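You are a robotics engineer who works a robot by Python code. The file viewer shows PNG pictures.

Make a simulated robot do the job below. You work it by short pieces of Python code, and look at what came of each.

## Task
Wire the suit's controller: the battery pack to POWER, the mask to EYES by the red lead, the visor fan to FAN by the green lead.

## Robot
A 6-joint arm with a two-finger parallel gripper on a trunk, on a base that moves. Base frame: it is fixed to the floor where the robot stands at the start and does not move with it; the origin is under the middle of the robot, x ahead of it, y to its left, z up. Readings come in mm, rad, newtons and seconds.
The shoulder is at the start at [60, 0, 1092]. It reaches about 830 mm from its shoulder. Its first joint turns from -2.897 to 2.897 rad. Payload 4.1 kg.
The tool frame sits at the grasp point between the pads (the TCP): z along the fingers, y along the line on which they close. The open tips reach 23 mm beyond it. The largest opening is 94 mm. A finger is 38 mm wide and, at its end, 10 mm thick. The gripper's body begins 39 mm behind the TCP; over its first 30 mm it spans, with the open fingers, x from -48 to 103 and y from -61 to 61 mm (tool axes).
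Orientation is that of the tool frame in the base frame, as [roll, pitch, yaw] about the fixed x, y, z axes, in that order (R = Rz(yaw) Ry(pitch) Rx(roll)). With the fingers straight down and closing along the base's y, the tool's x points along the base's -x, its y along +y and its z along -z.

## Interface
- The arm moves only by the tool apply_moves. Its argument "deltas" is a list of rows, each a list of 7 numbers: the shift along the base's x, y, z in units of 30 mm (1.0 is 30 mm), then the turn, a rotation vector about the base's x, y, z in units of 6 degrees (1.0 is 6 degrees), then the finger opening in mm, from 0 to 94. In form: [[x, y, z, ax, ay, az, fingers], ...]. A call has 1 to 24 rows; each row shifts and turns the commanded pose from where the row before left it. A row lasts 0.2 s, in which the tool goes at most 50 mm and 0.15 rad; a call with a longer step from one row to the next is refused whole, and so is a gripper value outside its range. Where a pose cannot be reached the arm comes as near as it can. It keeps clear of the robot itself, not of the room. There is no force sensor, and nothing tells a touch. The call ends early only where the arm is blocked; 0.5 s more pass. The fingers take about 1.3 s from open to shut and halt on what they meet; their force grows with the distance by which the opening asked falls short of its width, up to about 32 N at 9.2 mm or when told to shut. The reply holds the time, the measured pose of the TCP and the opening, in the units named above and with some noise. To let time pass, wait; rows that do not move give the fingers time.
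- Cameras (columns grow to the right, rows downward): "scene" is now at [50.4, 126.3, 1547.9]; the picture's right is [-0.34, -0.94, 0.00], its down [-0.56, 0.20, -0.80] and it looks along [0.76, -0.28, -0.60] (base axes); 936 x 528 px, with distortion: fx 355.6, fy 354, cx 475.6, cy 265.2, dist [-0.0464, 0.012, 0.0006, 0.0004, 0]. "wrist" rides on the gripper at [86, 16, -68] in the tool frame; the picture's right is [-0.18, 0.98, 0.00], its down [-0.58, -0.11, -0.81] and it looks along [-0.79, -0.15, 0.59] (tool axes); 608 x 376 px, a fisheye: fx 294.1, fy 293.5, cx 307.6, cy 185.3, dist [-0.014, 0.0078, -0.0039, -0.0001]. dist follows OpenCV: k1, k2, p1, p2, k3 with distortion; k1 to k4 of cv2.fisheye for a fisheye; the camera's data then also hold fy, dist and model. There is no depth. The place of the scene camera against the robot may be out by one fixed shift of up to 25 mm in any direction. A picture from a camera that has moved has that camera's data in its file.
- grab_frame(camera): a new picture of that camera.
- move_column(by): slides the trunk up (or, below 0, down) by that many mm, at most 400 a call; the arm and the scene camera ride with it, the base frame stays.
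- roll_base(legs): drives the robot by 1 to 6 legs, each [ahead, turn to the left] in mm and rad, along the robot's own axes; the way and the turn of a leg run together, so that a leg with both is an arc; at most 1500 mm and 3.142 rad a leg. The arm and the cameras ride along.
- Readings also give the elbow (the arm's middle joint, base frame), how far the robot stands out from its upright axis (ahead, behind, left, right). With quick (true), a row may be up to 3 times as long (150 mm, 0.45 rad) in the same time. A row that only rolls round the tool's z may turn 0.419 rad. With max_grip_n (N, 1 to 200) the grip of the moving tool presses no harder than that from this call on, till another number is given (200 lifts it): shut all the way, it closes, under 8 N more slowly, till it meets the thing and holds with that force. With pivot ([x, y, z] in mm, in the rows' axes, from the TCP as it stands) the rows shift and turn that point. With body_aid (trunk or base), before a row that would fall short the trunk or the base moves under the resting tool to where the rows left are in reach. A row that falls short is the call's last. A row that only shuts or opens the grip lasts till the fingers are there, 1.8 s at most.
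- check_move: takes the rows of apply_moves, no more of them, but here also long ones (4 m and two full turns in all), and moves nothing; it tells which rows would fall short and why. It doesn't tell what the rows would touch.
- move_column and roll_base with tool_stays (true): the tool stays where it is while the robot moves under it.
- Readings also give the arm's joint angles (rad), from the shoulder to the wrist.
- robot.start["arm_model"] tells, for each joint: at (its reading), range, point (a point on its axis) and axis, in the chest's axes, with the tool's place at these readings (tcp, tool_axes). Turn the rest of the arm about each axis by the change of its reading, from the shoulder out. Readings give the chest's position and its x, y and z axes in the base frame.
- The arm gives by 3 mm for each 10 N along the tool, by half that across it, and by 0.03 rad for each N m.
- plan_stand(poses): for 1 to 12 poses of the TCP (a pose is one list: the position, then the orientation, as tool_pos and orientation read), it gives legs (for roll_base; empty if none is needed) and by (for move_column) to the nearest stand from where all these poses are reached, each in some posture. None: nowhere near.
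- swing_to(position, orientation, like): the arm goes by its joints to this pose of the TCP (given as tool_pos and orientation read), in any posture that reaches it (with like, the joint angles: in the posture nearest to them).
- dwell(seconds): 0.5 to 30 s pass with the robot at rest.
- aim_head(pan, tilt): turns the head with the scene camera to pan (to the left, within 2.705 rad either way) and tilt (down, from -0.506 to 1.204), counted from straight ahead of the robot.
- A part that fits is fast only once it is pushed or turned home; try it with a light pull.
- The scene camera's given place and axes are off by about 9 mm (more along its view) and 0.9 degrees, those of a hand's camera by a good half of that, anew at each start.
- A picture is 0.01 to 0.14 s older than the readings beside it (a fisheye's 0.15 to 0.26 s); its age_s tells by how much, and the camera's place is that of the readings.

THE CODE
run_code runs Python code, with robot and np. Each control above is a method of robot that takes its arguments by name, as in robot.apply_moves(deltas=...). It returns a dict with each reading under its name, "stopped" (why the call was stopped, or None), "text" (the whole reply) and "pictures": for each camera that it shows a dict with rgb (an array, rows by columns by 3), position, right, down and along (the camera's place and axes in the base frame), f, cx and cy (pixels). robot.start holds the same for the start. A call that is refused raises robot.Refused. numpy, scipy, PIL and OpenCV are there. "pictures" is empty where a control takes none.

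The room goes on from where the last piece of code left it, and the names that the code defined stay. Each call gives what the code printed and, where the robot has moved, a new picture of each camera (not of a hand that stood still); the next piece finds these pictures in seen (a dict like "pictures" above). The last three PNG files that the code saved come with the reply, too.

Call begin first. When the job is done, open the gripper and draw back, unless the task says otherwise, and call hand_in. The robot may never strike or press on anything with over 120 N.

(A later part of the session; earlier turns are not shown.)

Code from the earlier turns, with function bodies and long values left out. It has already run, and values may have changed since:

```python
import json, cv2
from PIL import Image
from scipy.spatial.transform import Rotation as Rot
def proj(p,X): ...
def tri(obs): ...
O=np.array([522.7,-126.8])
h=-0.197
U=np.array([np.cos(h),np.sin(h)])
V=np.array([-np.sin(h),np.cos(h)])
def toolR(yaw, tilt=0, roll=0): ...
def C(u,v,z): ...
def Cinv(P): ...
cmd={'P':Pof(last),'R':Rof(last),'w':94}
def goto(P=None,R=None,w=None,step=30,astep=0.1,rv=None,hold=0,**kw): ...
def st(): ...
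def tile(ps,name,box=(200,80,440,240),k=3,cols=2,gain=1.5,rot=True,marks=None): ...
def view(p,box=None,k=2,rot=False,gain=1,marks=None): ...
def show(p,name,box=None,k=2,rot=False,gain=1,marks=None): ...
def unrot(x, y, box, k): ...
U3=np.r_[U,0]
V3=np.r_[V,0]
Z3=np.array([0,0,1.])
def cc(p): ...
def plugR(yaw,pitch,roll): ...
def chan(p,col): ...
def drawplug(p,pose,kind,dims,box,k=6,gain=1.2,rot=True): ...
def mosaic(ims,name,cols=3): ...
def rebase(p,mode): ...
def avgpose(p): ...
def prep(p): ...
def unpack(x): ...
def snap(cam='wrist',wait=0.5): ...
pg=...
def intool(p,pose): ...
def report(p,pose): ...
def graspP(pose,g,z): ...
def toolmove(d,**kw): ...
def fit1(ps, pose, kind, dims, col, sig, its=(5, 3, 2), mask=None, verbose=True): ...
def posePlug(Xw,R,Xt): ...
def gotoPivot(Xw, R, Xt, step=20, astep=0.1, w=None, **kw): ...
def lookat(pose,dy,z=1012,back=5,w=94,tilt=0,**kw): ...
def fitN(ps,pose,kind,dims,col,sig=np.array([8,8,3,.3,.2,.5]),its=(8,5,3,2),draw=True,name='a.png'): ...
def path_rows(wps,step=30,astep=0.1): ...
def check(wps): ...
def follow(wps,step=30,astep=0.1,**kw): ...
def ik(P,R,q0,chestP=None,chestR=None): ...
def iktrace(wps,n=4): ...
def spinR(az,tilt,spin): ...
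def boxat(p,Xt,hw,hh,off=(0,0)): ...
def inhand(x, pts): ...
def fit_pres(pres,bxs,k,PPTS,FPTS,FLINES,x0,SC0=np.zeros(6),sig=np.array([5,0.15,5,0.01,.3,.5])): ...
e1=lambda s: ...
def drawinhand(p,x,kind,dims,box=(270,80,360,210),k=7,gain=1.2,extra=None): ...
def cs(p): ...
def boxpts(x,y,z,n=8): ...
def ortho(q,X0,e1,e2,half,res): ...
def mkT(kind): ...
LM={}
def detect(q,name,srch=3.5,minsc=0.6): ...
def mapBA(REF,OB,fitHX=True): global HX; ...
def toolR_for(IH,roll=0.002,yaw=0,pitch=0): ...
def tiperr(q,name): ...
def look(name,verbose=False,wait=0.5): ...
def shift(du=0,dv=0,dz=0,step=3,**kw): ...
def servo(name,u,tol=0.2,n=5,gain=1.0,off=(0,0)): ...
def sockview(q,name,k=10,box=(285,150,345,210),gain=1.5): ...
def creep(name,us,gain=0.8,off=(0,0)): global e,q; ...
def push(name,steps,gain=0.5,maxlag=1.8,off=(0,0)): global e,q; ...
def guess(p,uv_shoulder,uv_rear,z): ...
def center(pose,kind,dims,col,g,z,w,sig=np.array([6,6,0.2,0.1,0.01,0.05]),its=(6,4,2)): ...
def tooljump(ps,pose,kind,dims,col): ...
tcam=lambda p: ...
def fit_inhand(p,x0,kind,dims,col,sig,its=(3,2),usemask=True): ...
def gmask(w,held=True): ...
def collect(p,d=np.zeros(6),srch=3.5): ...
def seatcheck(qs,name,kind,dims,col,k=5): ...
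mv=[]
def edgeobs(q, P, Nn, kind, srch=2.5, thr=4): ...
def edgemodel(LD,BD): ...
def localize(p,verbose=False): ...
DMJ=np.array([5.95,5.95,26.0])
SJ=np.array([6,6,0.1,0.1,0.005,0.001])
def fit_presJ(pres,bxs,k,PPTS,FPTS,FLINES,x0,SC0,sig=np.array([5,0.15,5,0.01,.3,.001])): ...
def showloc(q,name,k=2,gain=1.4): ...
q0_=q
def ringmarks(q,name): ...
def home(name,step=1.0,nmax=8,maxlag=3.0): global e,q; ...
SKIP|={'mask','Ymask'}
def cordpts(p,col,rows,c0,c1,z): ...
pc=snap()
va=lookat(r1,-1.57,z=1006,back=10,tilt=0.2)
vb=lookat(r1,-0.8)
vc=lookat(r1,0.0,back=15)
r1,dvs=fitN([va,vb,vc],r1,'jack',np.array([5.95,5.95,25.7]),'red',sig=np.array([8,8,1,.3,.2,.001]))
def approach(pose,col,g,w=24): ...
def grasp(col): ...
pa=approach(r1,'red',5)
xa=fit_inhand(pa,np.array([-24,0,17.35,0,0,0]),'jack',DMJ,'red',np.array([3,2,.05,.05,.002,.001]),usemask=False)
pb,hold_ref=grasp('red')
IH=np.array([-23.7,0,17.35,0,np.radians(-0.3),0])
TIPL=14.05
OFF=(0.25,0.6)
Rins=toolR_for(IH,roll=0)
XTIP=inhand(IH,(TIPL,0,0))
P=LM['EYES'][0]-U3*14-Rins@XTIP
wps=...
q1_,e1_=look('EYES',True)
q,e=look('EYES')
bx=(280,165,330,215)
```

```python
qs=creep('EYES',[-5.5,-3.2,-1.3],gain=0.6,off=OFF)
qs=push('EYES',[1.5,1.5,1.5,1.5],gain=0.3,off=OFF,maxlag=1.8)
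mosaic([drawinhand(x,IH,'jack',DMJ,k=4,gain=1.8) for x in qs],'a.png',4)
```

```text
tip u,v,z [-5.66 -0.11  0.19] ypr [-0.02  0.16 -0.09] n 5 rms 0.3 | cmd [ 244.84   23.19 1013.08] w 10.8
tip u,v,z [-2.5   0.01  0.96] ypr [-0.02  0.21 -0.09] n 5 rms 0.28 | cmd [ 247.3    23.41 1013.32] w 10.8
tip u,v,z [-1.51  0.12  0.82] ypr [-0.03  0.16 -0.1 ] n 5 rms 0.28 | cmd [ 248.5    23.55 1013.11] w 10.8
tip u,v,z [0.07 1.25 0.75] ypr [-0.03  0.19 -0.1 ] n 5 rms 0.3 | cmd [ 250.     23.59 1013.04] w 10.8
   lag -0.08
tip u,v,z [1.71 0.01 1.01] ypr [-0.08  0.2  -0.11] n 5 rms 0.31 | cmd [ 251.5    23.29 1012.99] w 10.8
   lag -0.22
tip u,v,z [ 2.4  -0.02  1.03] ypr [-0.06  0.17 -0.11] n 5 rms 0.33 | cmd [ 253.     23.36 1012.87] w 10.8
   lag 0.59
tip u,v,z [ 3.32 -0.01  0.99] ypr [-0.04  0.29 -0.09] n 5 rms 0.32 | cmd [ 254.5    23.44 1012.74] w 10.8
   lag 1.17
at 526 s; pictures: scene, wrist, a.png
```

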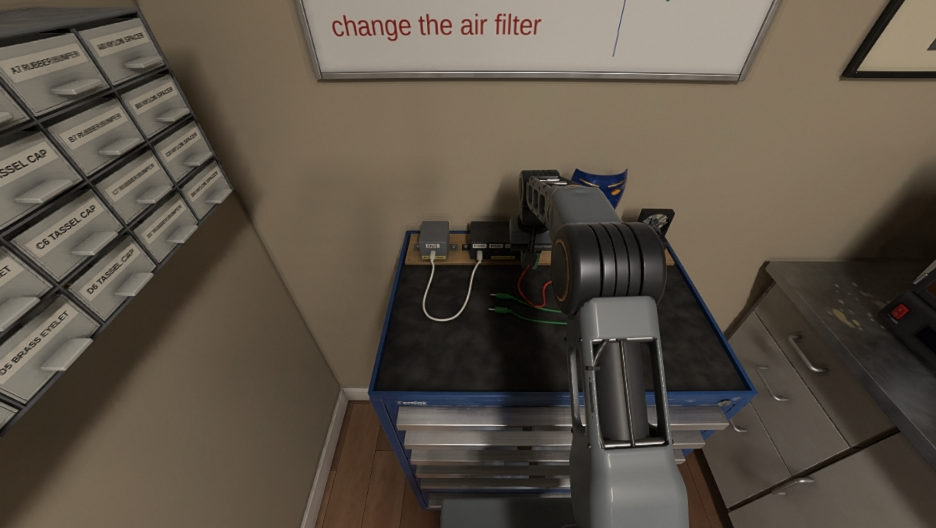

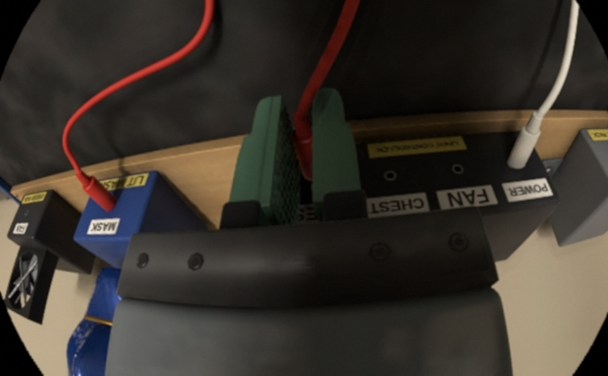

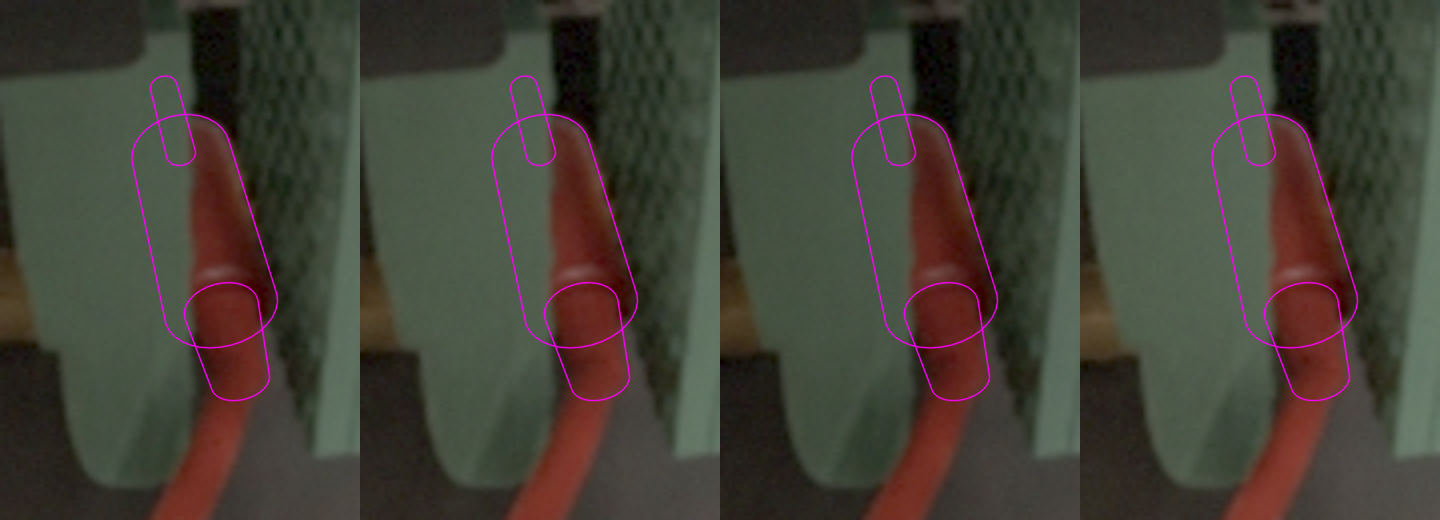

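```python
shift(0,-0.2,0.5)
qs=push('EYES',[1.5]*7,gain=0,maxlag=2.4)
qs+=home('EYES',maxlag=2.0)
mosaic([drawinhand(x,IH,'jack',DMJ,k=3,gain=1.8) for x in qs],'a.png',6)
```

```text
tip u,v,z [ 5.32 -0.03  0.99] ypr [-0.03  0.27 -0.09] n 5 rms 0.31 | cmd [ 256.     23.24 1013.24] w 10.8
   lag -0.5
tip u,v,z [ 6.67 -0.01  1.05] ypr [-0.03  0.11 -0.1 ] n 5 rms 0.34 | cmd [ 257.5    23.24 1013.24] w 10.8
   lag -0.35
tip u,v,z [ 7.6  -0.03  1.05] ypr [-0.04  0.13 -0.1 ] n 5 rms 0.33 | cmd [ 259.     23.24 1013.24] w 10.8
   lag 0.21
tip u,v,z [ 7.83 -0.04  1.05] ypr [-0.03  0.11 -0.09] n 5 rms 0.35 | cmd [ 260.5    23.24 1013.24] w 10.8
   lag 1.49
tip u,v,z [ 8.65 -0.05  1.06] ypr [-0.03 -0.   -0.09] n 5 rms 0.35 | cmd [ 262.     23.24 1013.24] w 10.8
   lag 2.16
tip u,v,z [ 9.67 -0.03  1.08] ypr [-0.13 -0.11 -0.14] n 6 rms 0.36 | cmd [ 263.5    23.24 1013.24] w 10.8
   lag 2.65
tip u,v,z [11.25 -0.05  1.08] ypr [-0.04 -0.   -0.09] n 6 rms 0.37 | cmd [ 264.5    23.24 1013.24] w 10.8
   lag -0.59
tip u,v,z [13.01 -0.04  1.06] ypr [-0.01 -0.05 -0.07] n 6 rms 0.39 | cmd [ 265.5    23.24 1013.24] w 10.8
   lag -1.35
tip u,v,z [13.45 -0.03  1.06] ypr [-0.   -0.06 -0.07] n 6 rms 0.36 | cmd [ 266.5    23.24 1013.24] w 10.8
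   lag -0.78
tip u,v,z [13.59 -0.06  1.06] ypr [-0.02 -0.21 -0.06] n 6 rms 0.35 | cmd [ 267.5    23.24 1013.24] w 10.8
   lag 0.08
tip u,v,z [13.61 -0.04  1.03] ypr [-0.05 -0.35 -0.08] n 6 rms 0.34 | cmd [ 268.5    23.24 1013.24] w 10.8
   lag 1.06
at 537 s; pictures: scene, wrist, a.png
```

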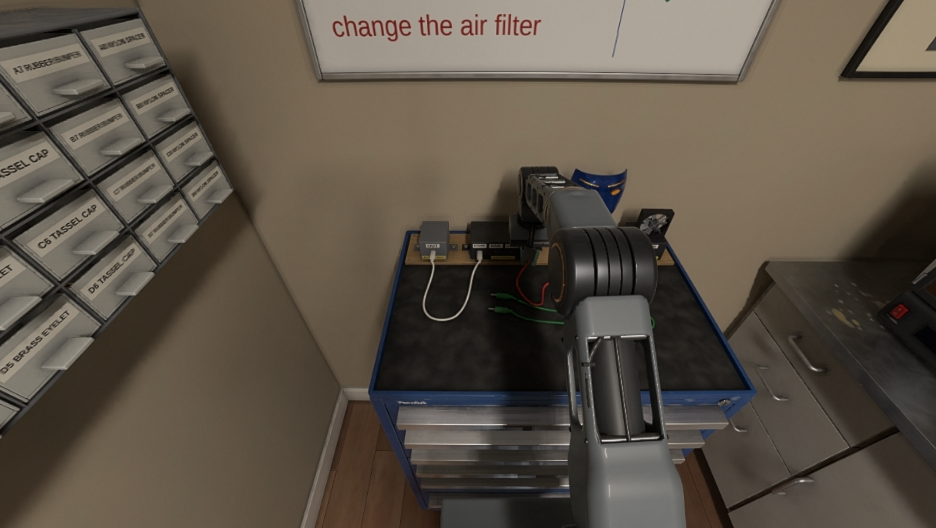

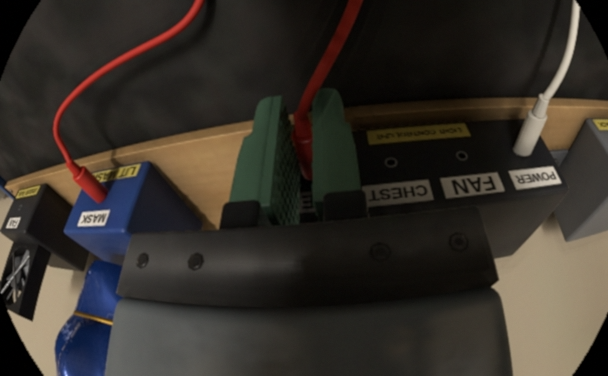

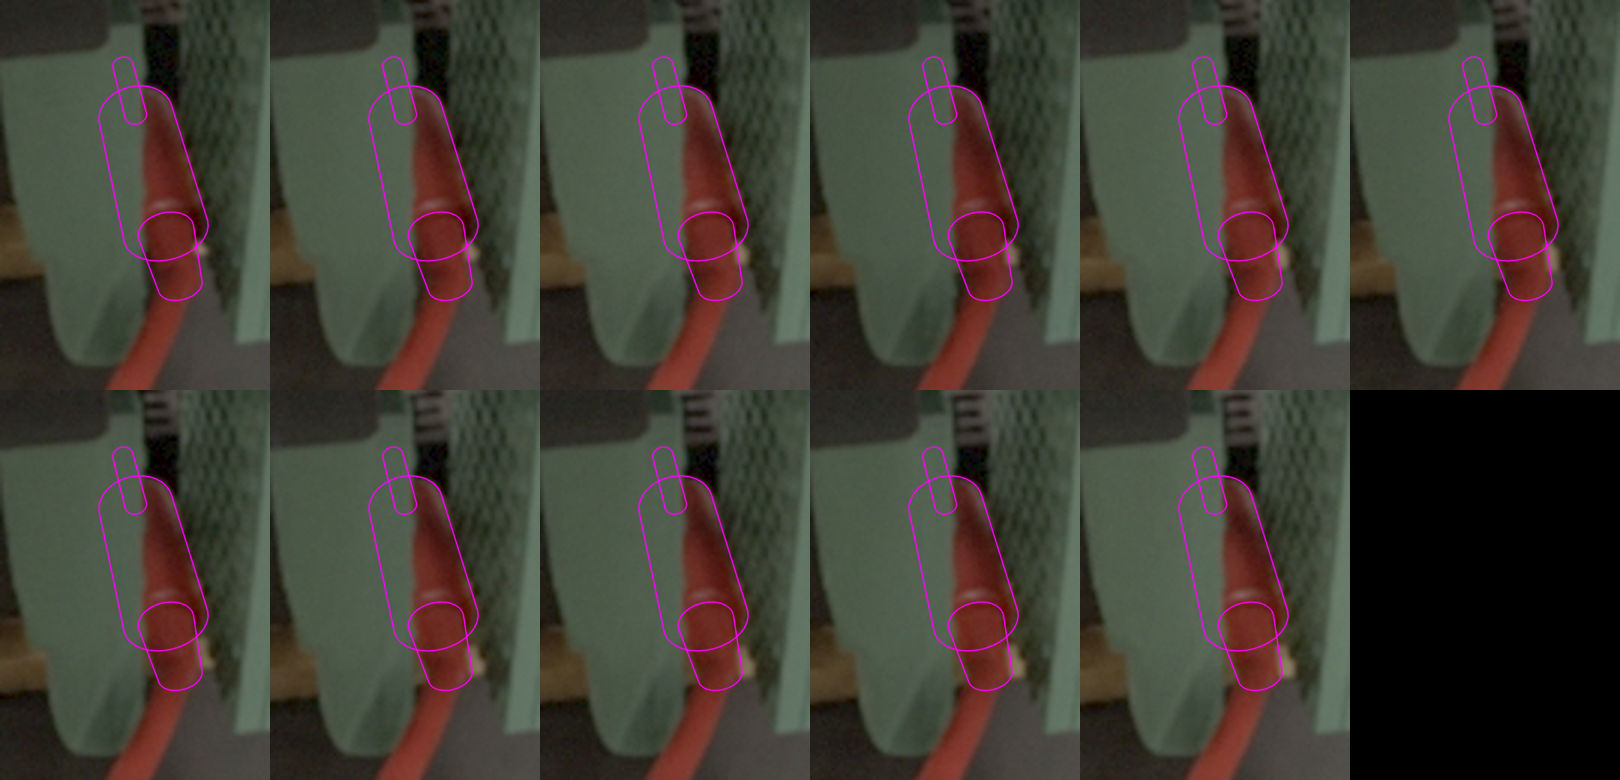

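```python
shift(-4.8,step=1.5);q,e=look('EYES')
shift(-1.6,step=1.0);q,e=look('EYES')
shift(1.4);goto(w=26,hold=3)
shift(-5,0,32,step=8);SKIP|={'EYES'}
goto(C(235,10,1048),toolR(h+0.7,0.05),94,step=15);qb=localize(snap(),True)
mosaic(seatcheck([qb],'EYES','jack',DMJ,'red',6),'a.png',1)
goto(C(110,60,1120),toolR(h+0.1,-0.1),step=25);pc=snap()
goto(C(60,-230,1180),toolR(h),step=30);sA=snap('scene');st()
show(pc,'b.png',rot=True,gain=1.4);show(sA,'c.png',box=(370,190,740,410),k=4,gain=1.4)
```

```text
tip u,v,z [13.6  -0.04  1.09] ypr [-0.05  0.12 -0.07] n 6 rms 0.38 | cmd [ 263.7    23.24 1013.24] w 10.8
tip u,v,z [13.54 -0.03  1.12] ypr [-0.12  0.49 -0.12] n 6 rms 0.37 | cmd [ 262.1    23.24 1013.24] w 10.8
['FAN', 'CHEST', 'LCHEST', 'LEYES', 'Lmask', 'Yctl'] edges 172 nudge [ 0.1  -0.09  0.04] [0.09 0.68 0.11] sd [0.13 0.15 0.09] med 0.2
plug [290.44  24.27 995.25] ypr [ 0.68 -1.01 -0.08] cost 2.1 n 66
EYES gap -0.06
t 550.4 cab [  62.43 -229.01 1178.9 ] err [ 2.58  0.5  -1.1 ] [ 0.26 -0.34  0.14] w 93.7 q [0.548, 0.22, 0.0, 1.552, 0.007, 1.367, -0.55]
at 550 s; pictures: scene, wrist, a.png, b.png, c.png
```

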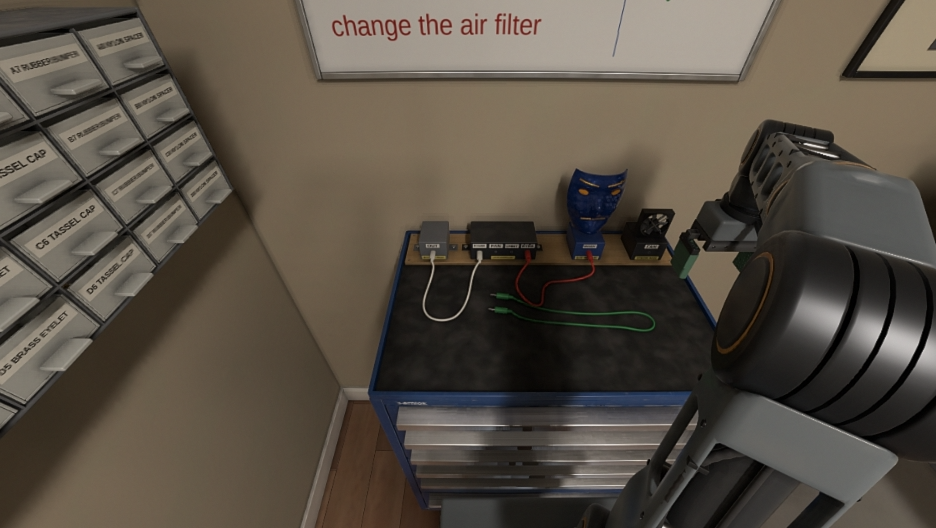

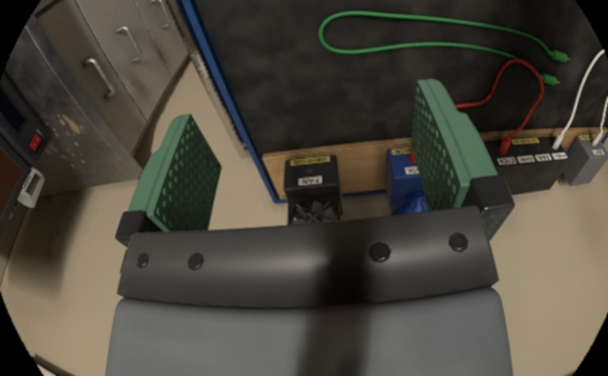

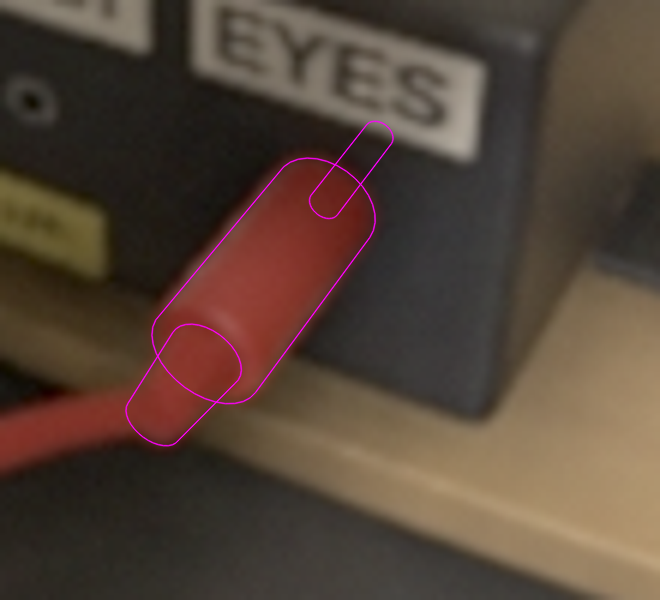

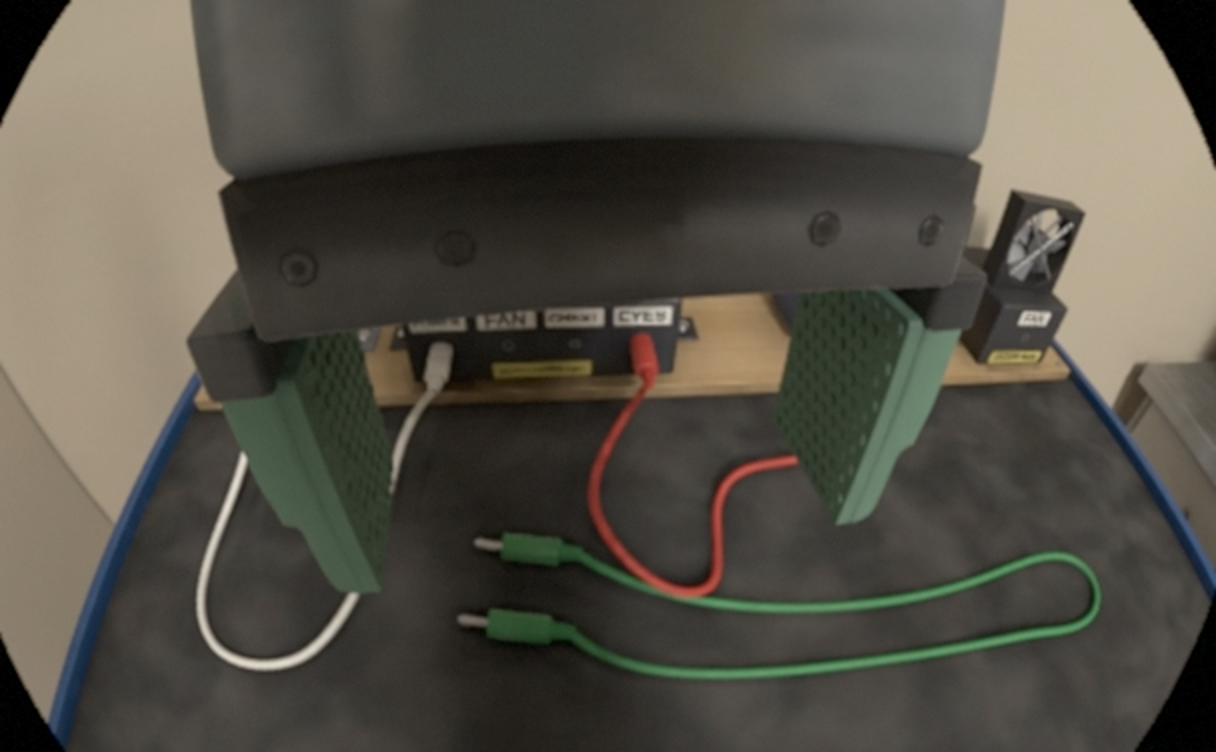

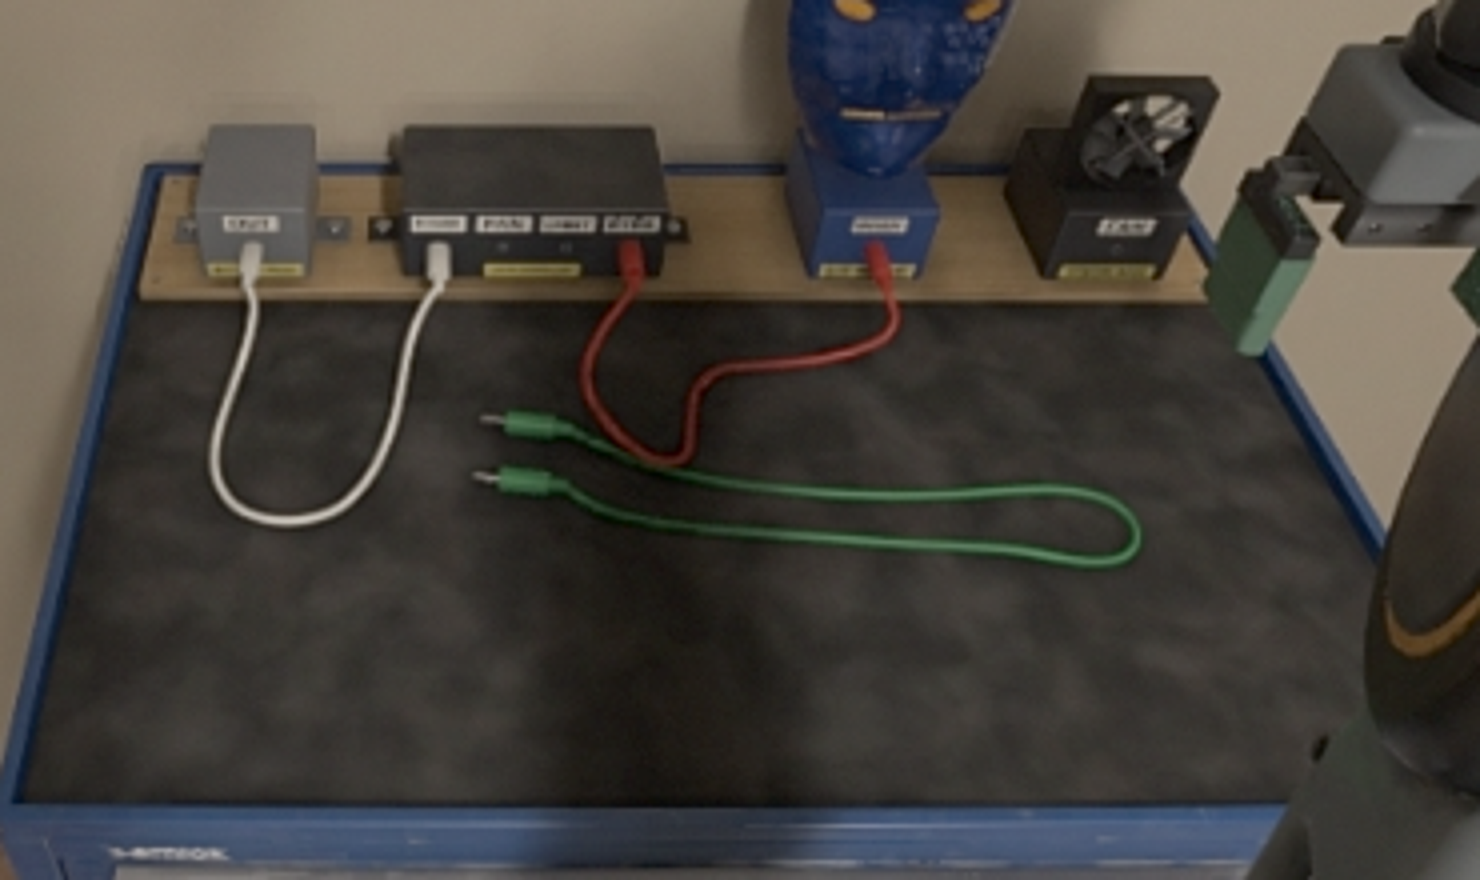

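```python
ims=[]
for p in [q0_,localize(mv[4]),qb]:
    I,M=ortho(p,C(315,-265.4,1055),-V3,-Z3,(50,50),0.25);ims.append((255*(I/255)**0.6).astype(np.uint8))
mosaic(ims,'b.png',3)
X,er=tri([(q0_,unrot(963,436,(0,0,608,376),2)),(cc(pc),unrot(1082,212,(0,0,608,376),2))]);print('fan top right front',Cinv(X),er)
X,er=tri([(q0_,unrot(925,349,(0,0,608,376),2)),(cc(pc),unrot(1035,205,(0,0,608,376),2))]);print('fan top left front',Cinv(X),er)
g1=pg[0].copy();g1[5]=0
goto(C(120,40,1080),toolR(h),step=30)
va=lookat(g1,-1.46,z=1015,back=10,tilt=0.1);vb=lookat(g1,-0.75,z=1015);vc=lookat(g1,0.0,z=1015,back=15);st()
g1,dvs=fitN([va,vb,vc],g1,'jack',np.array([5.95,5.95,25.8]),'green',sig=np.array([8,8,1,.3,.2,.001]))
```

```text
fan top right front [ 310.91 -296.69 1091.41] [array([0.3, 0.8]), array([-0.4, -0.4])]
fan top left front [ 311.02 -235.19 1091.26] [array([-3. , -4.1]), array([2.7, 1.4])]
t 559.0 cab [ 178.87   71.49 1016.3 ] err [ 3.05 -1.05  1.3 ] [ 0.34 -0.07  0.08] w 93.7 q [-0.143, 0.55, 0.0, 1.578, 0.005, 1.014, -1.323]
plug [179.87  98.9  965.33] ypr [79.22 -2.22  0.  ] cost 5.1 n 92
at 559 s; pictures: scene, wrist, b.png, a.png
```

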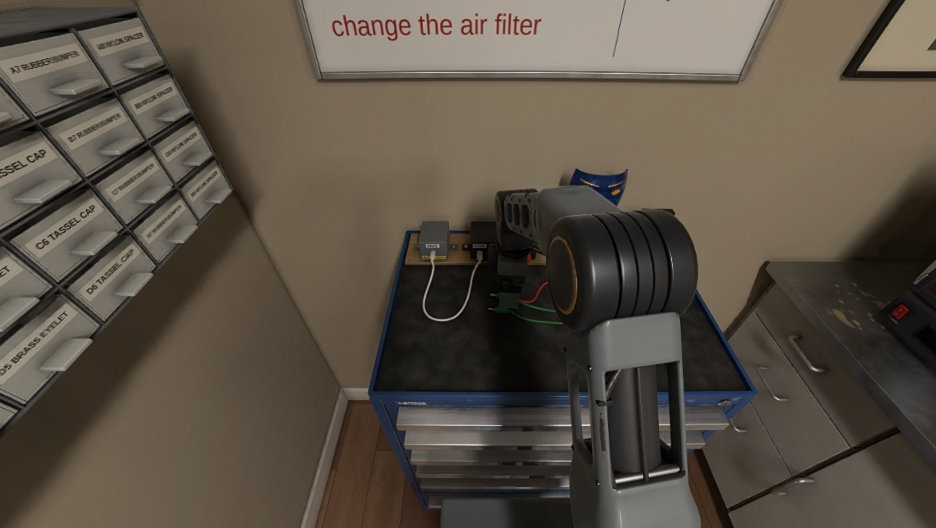

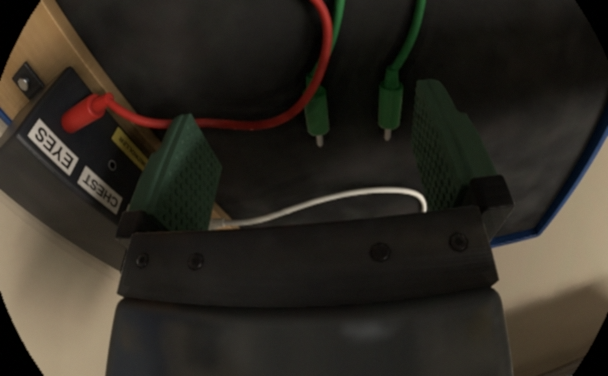

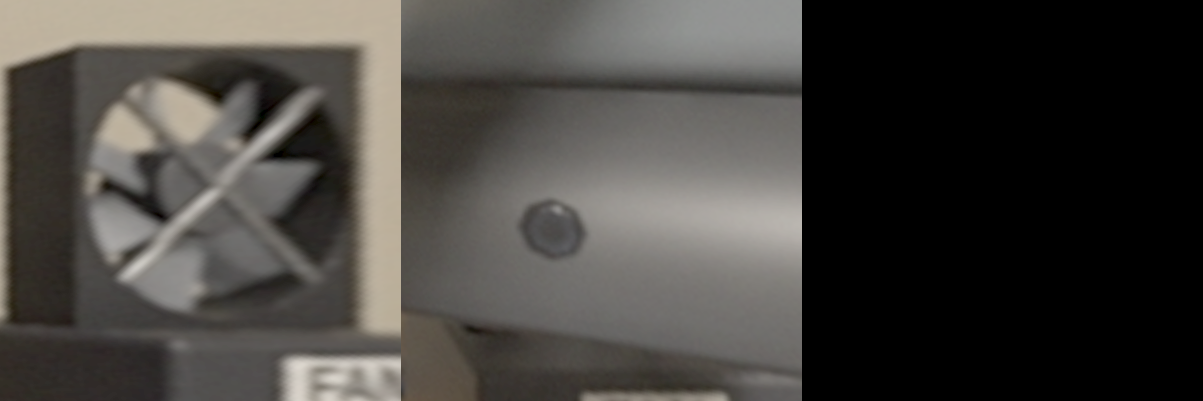

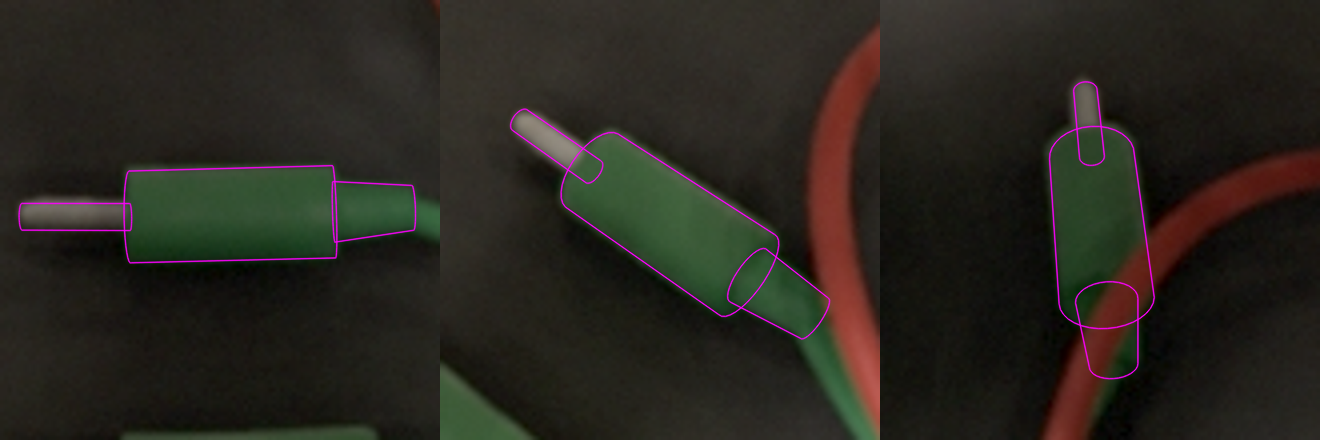

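```python
from scipy.ndimage import distance_transform_edt
def cord3d(ps,col,lo,hi,thr=14):
    g=np.array(np.meshgrid(*[np.arange(a,b,2.) for a,b in zip(lo,hi)])).reshape(3,-1).T
    X=np.c_[O+g[:,:1]*U+g[:,1:2]*V,g[:,2]];hit=np.zeros(len(X));miss=np.zeros(len(X))
    for p in ps:
        q=cc(p);I=chan(p,col);m=cv2.dilate((I>thr).astype(np.uint8),np.ones((2,2),np.uint8));gm=gmask(p['w'])
        if col=='red': m=cv2.dilate(((I>thr)&(p['rgb'][...,0]>1.6*p['rgb'][...,1])).astype(np.uint8),np.ones((2,2),np.uint8))
        uv=np.round(proj(q,X)).astype(int);ok=(uv[:,0]>=0)&(uv[:,0]<608)&(uv[:,1]>=0)&(uv[:,1]<376)
        uv[~ok]=0;ok&=gm[uv[:,1],uv[:,0]]==0;s=m[uv[:,1],uv[:,0]]>0;hit+=ok&s;miss+=ok&~s
    return g[(hit>=3)&(miss==0)]
G=cord3d([va,vb,vc,pc],'red',(120,-60,958),(270,110,1040))
for u in range(130,270,10):
    m=(G[:,0]>=u)&(G[:,0]<u+10)&(G[:,1]>10)
    if m.any(): print(u,G[m].mean(0),G[m].min(0)[1:],G[m].max(0)[1:])
tile([va,vb],'a.png',box=(60,0,480,240),k=2,gain=1.5)
```

```text
130 [ 136.   45. 1017.] [  44. 1016.] [  46. 1018.]
140 [148.  26. 978.] [ 26. 978.] [ 26. 978.]
150 [155.29  24.33 976.29] [ 14. 960.] [  36. 1022.]
160 [160.   24.5 961. ] [ 20. 958.] [ 28. 964.]
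190 [ 195.85   56.46 1005.38] [  54. 1002.] [  60. 1008.]
200 [ 204.65   52.98 1003.53] [ 48. 998.] [  58. 1008.]
210 [ 212.     50.   1002.42] [ 46. 996.] [  54. 1010.]
220 [ 226.28   38.   1009.45] [  34. 1004.] [  42. 1014.]
230 [ 233.41   35.95 1006.54] [  30. 1002.] [  42. 1010.]
240 [ 244.62   29.69 1001.9 ] [ 24. 998.] [  34. 1006.]
250 [254.48  25.7  996.55] [ 20. 990.] [  32. 1002.]
260 [264.02  24.63 991.86] [ 18. 982.] [ 32. 998.]
at 559 s; pictures: a.png
```

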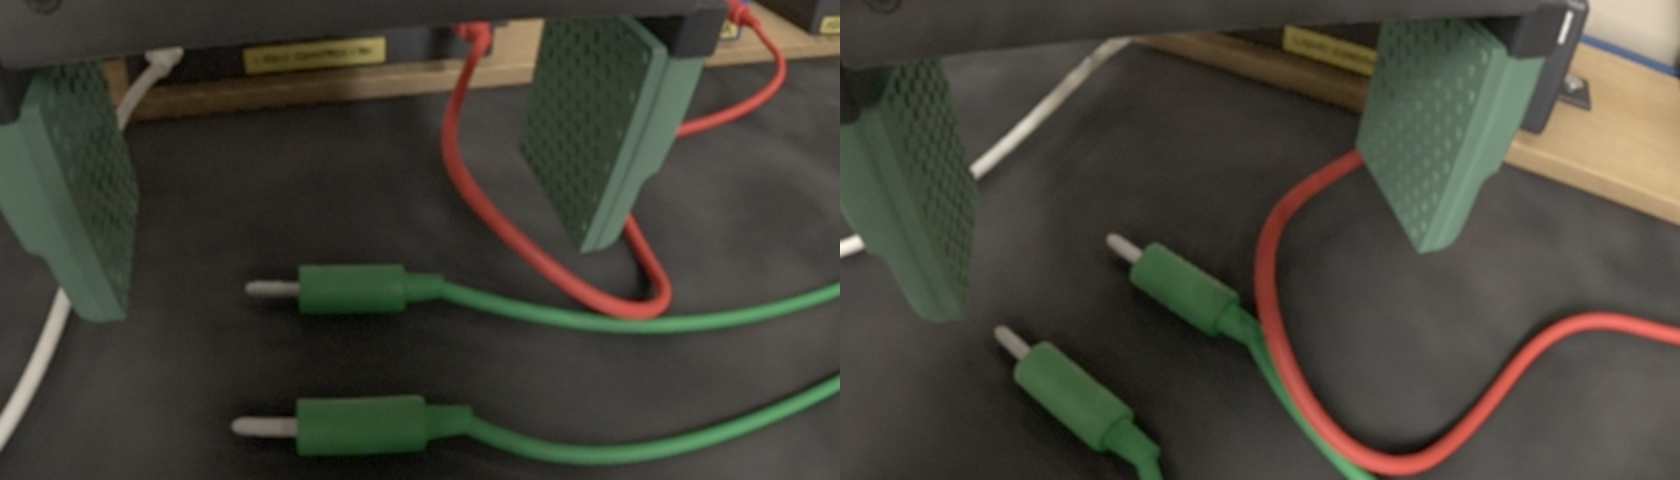

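```python
TL=np.radians(5)
g1[2]=965.4;g1[4]=0
shift(0,10,25,step=10);goto(w=26,hold=4)
goto(graspP(g1,-10,1035),toolR(g1[3],TL),step=10);goto(graspP(g1,-10,992),step=8);pa=snap()
x=fit1([cc(pa)],g1,'jack',DMJ,'green',SJ,its=(5,3,2));X,e=report(pa,x)
P=cmd['P']+cmd['R']@np.array([0,X[1],0]);goto(P,Rot.from_euler('z',np.radians(e[0])*0.5).as_matrix()@cmd['R'])
d=plugR(g1[3],0,0)[:,0];goto(cmd['P']-d*(27.5+X[0]),step=4);pb=snap()
x=fit1([cc(pb)],x,'jack',DMJ,'green',SJ,its=(4,3,2));X,e=report(pb,x)
mosaic([drawplug(cc(p),x,'jack',DMJ,(230,40,390,220),4,1.7) for p in (pa,pb)],'a.png',2)
```

```text
plug [179.03  99.67 965.4 ] ypr [80.06 -0.03  0.  ] cost 3.1 n 40
shoulder in tool [-4.64  3.65 26.55] yaw,pitch,roll in hand [ 1.   -5.38  0.03]
plug [179.56  99.85 965.4 ] ypr [78.5  -0.03  0.  ] cost 0.3 n 14
shoulder in tool [-28.32  -0.59  29.24] yaw,pitch,roll in hand [-1.05 -5.35 -0.08]
at 568 s; pictures: scene, wrist, a.png
```

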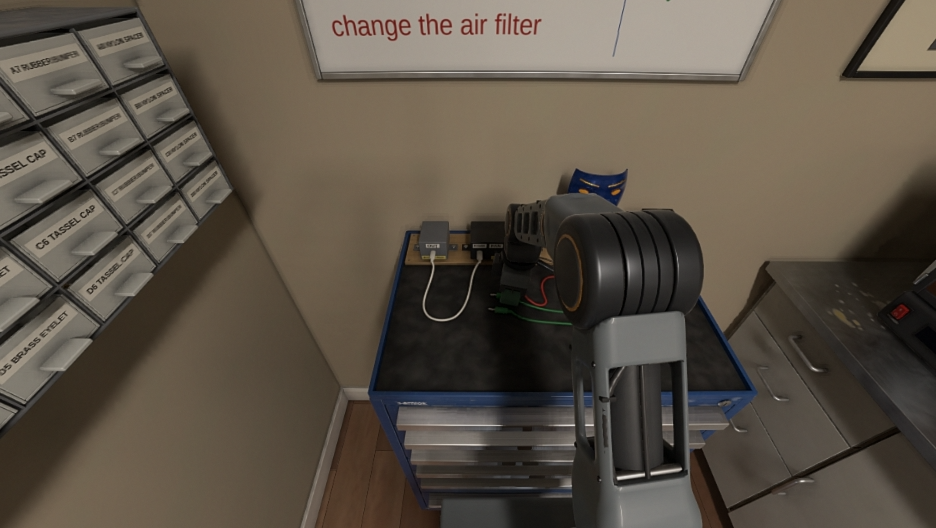

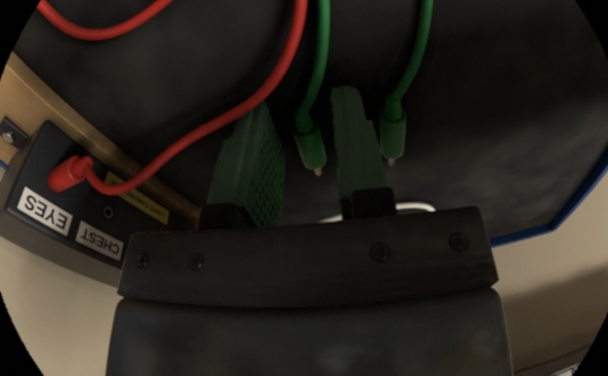

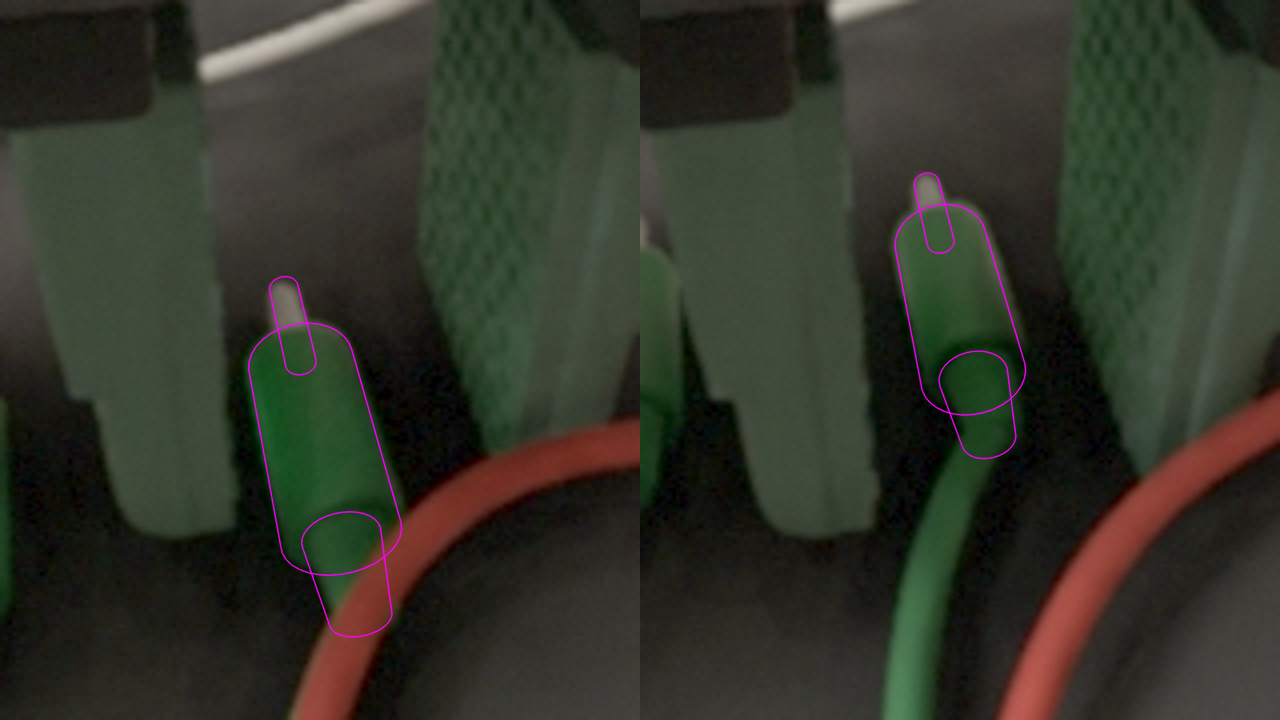

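```python
_chan=chan
def chan(p,col):
    if col=='green':
        I=p['rgb'].astype(np.float32);return 2.5*(I[...,1]-0.45*I[...,0]-0.1*I[...,2])
    return _chan(p,col)
x=fit1([cc(pb)],x,'jack',DMJ,'green',SJ,its=(4,3,2));X,e=report(pb,x)
P=cmd['P']+cmd['R']@np.array([0,X[1],0]);P[2]=988;goto(P,step=3)
rows_=[]
for i in range(7):
    if i: shift(0,0,-1)
    p=snap();y=fit1([cc(p)],x,'jack',DMJ,'green',np.array([6,6,3,0.1,0.01,0.001]),verbose=False);px=proj(cc(p),y[:3]-plugR(*y[3:])[:,0]*13)
    rows_.append(px[1]);print('cmd z',round(cmd['P'][2],1),'read',round(p['tcp'][2],1),'px',px)
    if i>=3 and abs(rows_[-1]-rows_[-2])<0.3 and p['tcp'][2]<985.5: break
shift(0,0,1.2);pa=snap()
xa=fit_inhand(pa,np.array([-27,0,21.35,0,-np.radians(5.3),0]),'jack',DMJ,'green',np.array([3,2,.05,.05,.002,.001]),usemask=False)
mosaic([drawinhand(pa,xa,'jack',DMJ,k=6,gain=1.7)],'b.png',1)
```

```text
plug [179.85 100.91 965.46] ypr [79.64 -0.1   0.  ] cost 15.2 n 72
shoulder in tool [-29.42  -0.69  29.29] yaw,pitch,roll in hand [ 0.09 -5.42  0.02]
cmd z 988.0 read 988.2 px [309.95 150.67]
cmd z 987.0 read 986.9 px [309.88 152.38]
cmd z 986.0 read 985.1 px [309.73 154.26]
cmd z 985.0 read 984.8 px [311.53 154.58]
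cmd z 984.0 read 984.8 px [311.54 154.76]
in hand [-27.78   0.24  21.34] [ 0.78 -5.32 -0.  ] n 73 cost 18.5
at 574 s; pictures: scene, wrist, b.png
```

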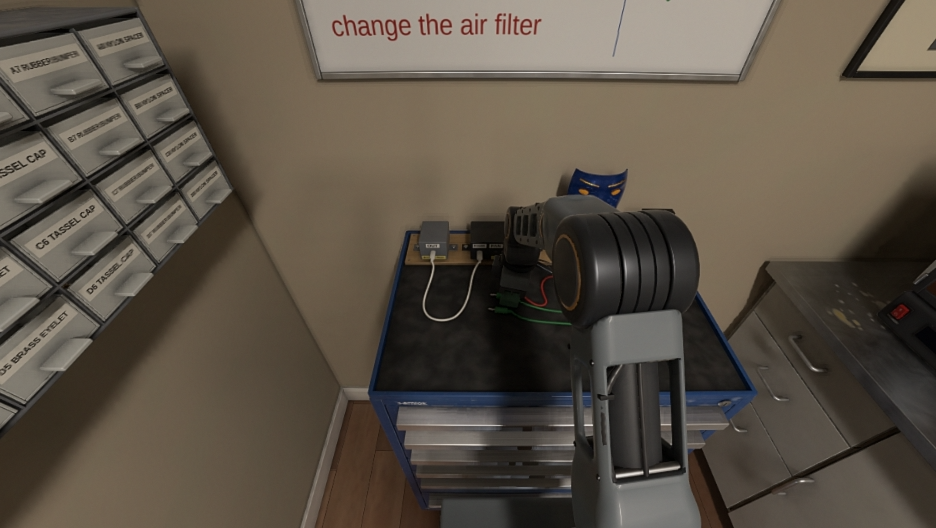

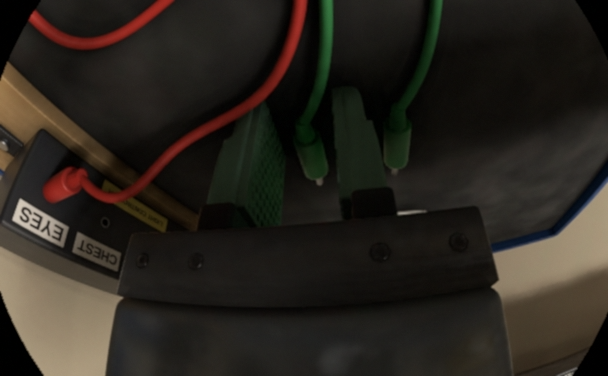

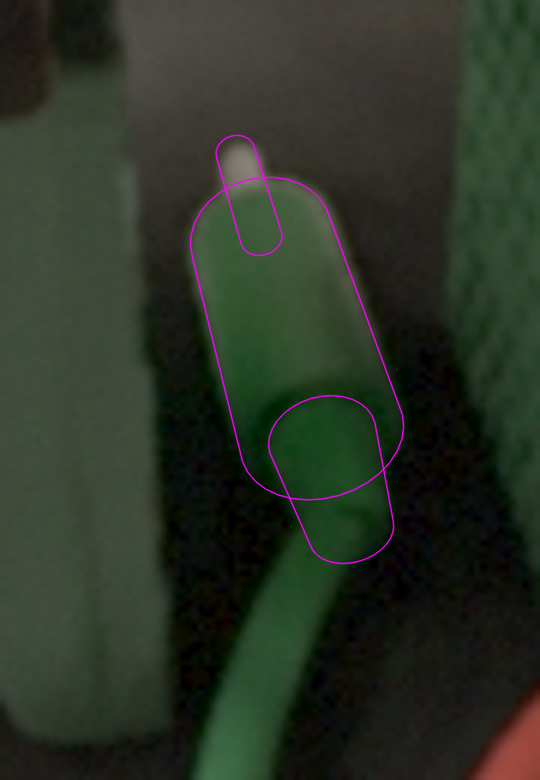

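```python
print(cmd['P'], cc(cmd['P']) if False else Cinv(cmd['P']), cmd['w'])
```

```text
[703.74 -93.43 985.2 ] [171.    68.16 985.2 ] 26
at 574 s; pictures: none, as the robot has not moved
```

```python
goto(w=0,hold=5,max_grip_n=15);pb=snap();st()
goto(hold=3,max_grip_n=200);shift(0,0,6,step=3);shift(-4,3,6,step=4);hold_ref=snap();st()
IH=np.array([-27.8,0,21.35,0,np.radians(-5.3),0]);TIPL=14.05;OFF=(0.15,0.8)
from PIL import Image
Image.fromarray(np.ascontiguousarray(np.hstack([drawinhand(pb,IH,'jack',DMJ,k=6),drawinhand(hold_ref,IH,'jack',DMJ,k=6)]))).save('a.png')
```

```text
t 576.6 cab [174.    69.81 985.6 ] err [3.26 1.03 0.4 ] [ 0.32 -0.09 -0.16] w 10.8 q [-0.11, 0.571, 0.0, 1.648, 0.113, 0.899, -1.347]
t 579.5 cab [171.28  71.71 995.3 ] err [ 4.3 -0.3 -1.9] [ 0.32 -0.09 -0.16] w 10.6 q [-0.115, 0.543, 0.0, 1.656, 0.112, 0.92, -1.337]
at 580 s; pictures: scene, wrist, a.png
```

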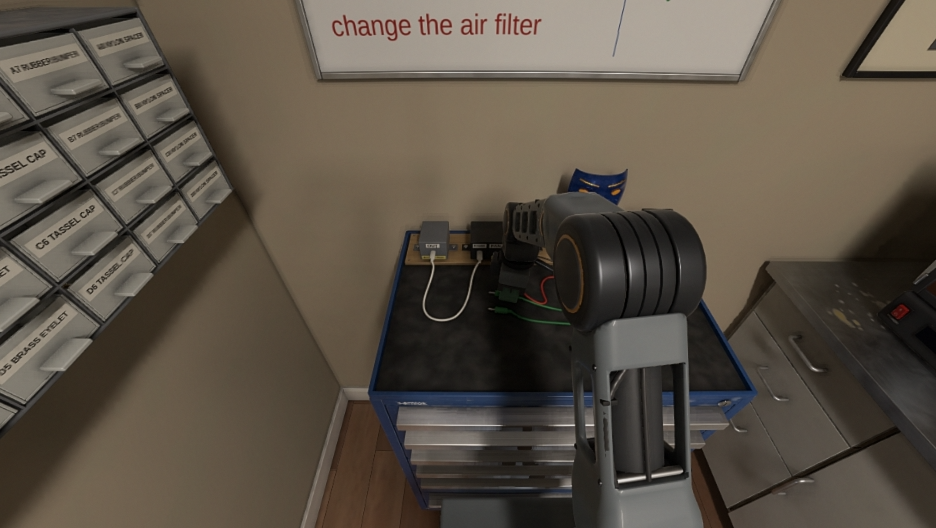

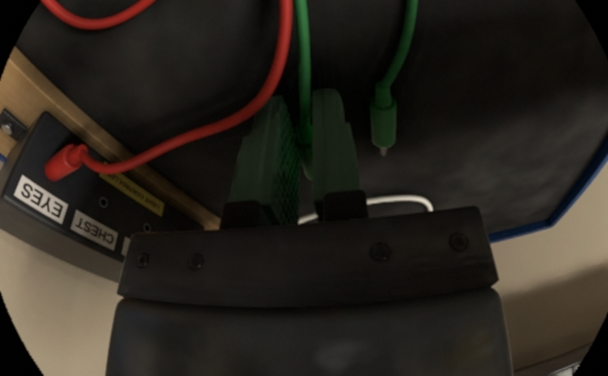

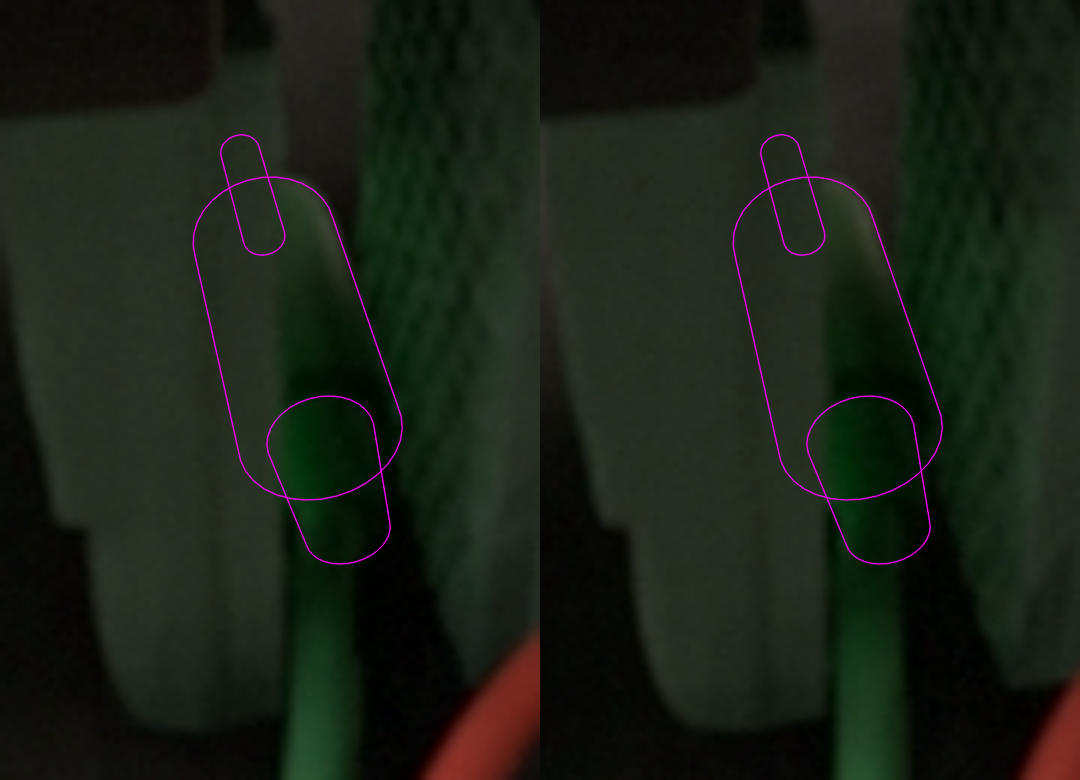

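```python
shift(-8,0,25,step=6);p1=snap();shift(0,-10,50,step=10);p2=snap();st()
s=snap('scene')
show(s,'a.png',(400,180,760,400),3,gain=1.4)
show(p1,'b.png',None,2,gain=1.4)
```

```text
t 583.4 cab [ 160.45   63.13 1073.2 ] err [1.8  1.64 1.  ] [ 0.32 -0.09 -0.16] w 10.6 q [-0.099, 0.41, 0.0, 1.618, 0.099, 1.091, -1.333]
at 584 s; pictures: scene, wrist, a.png, b.png
```

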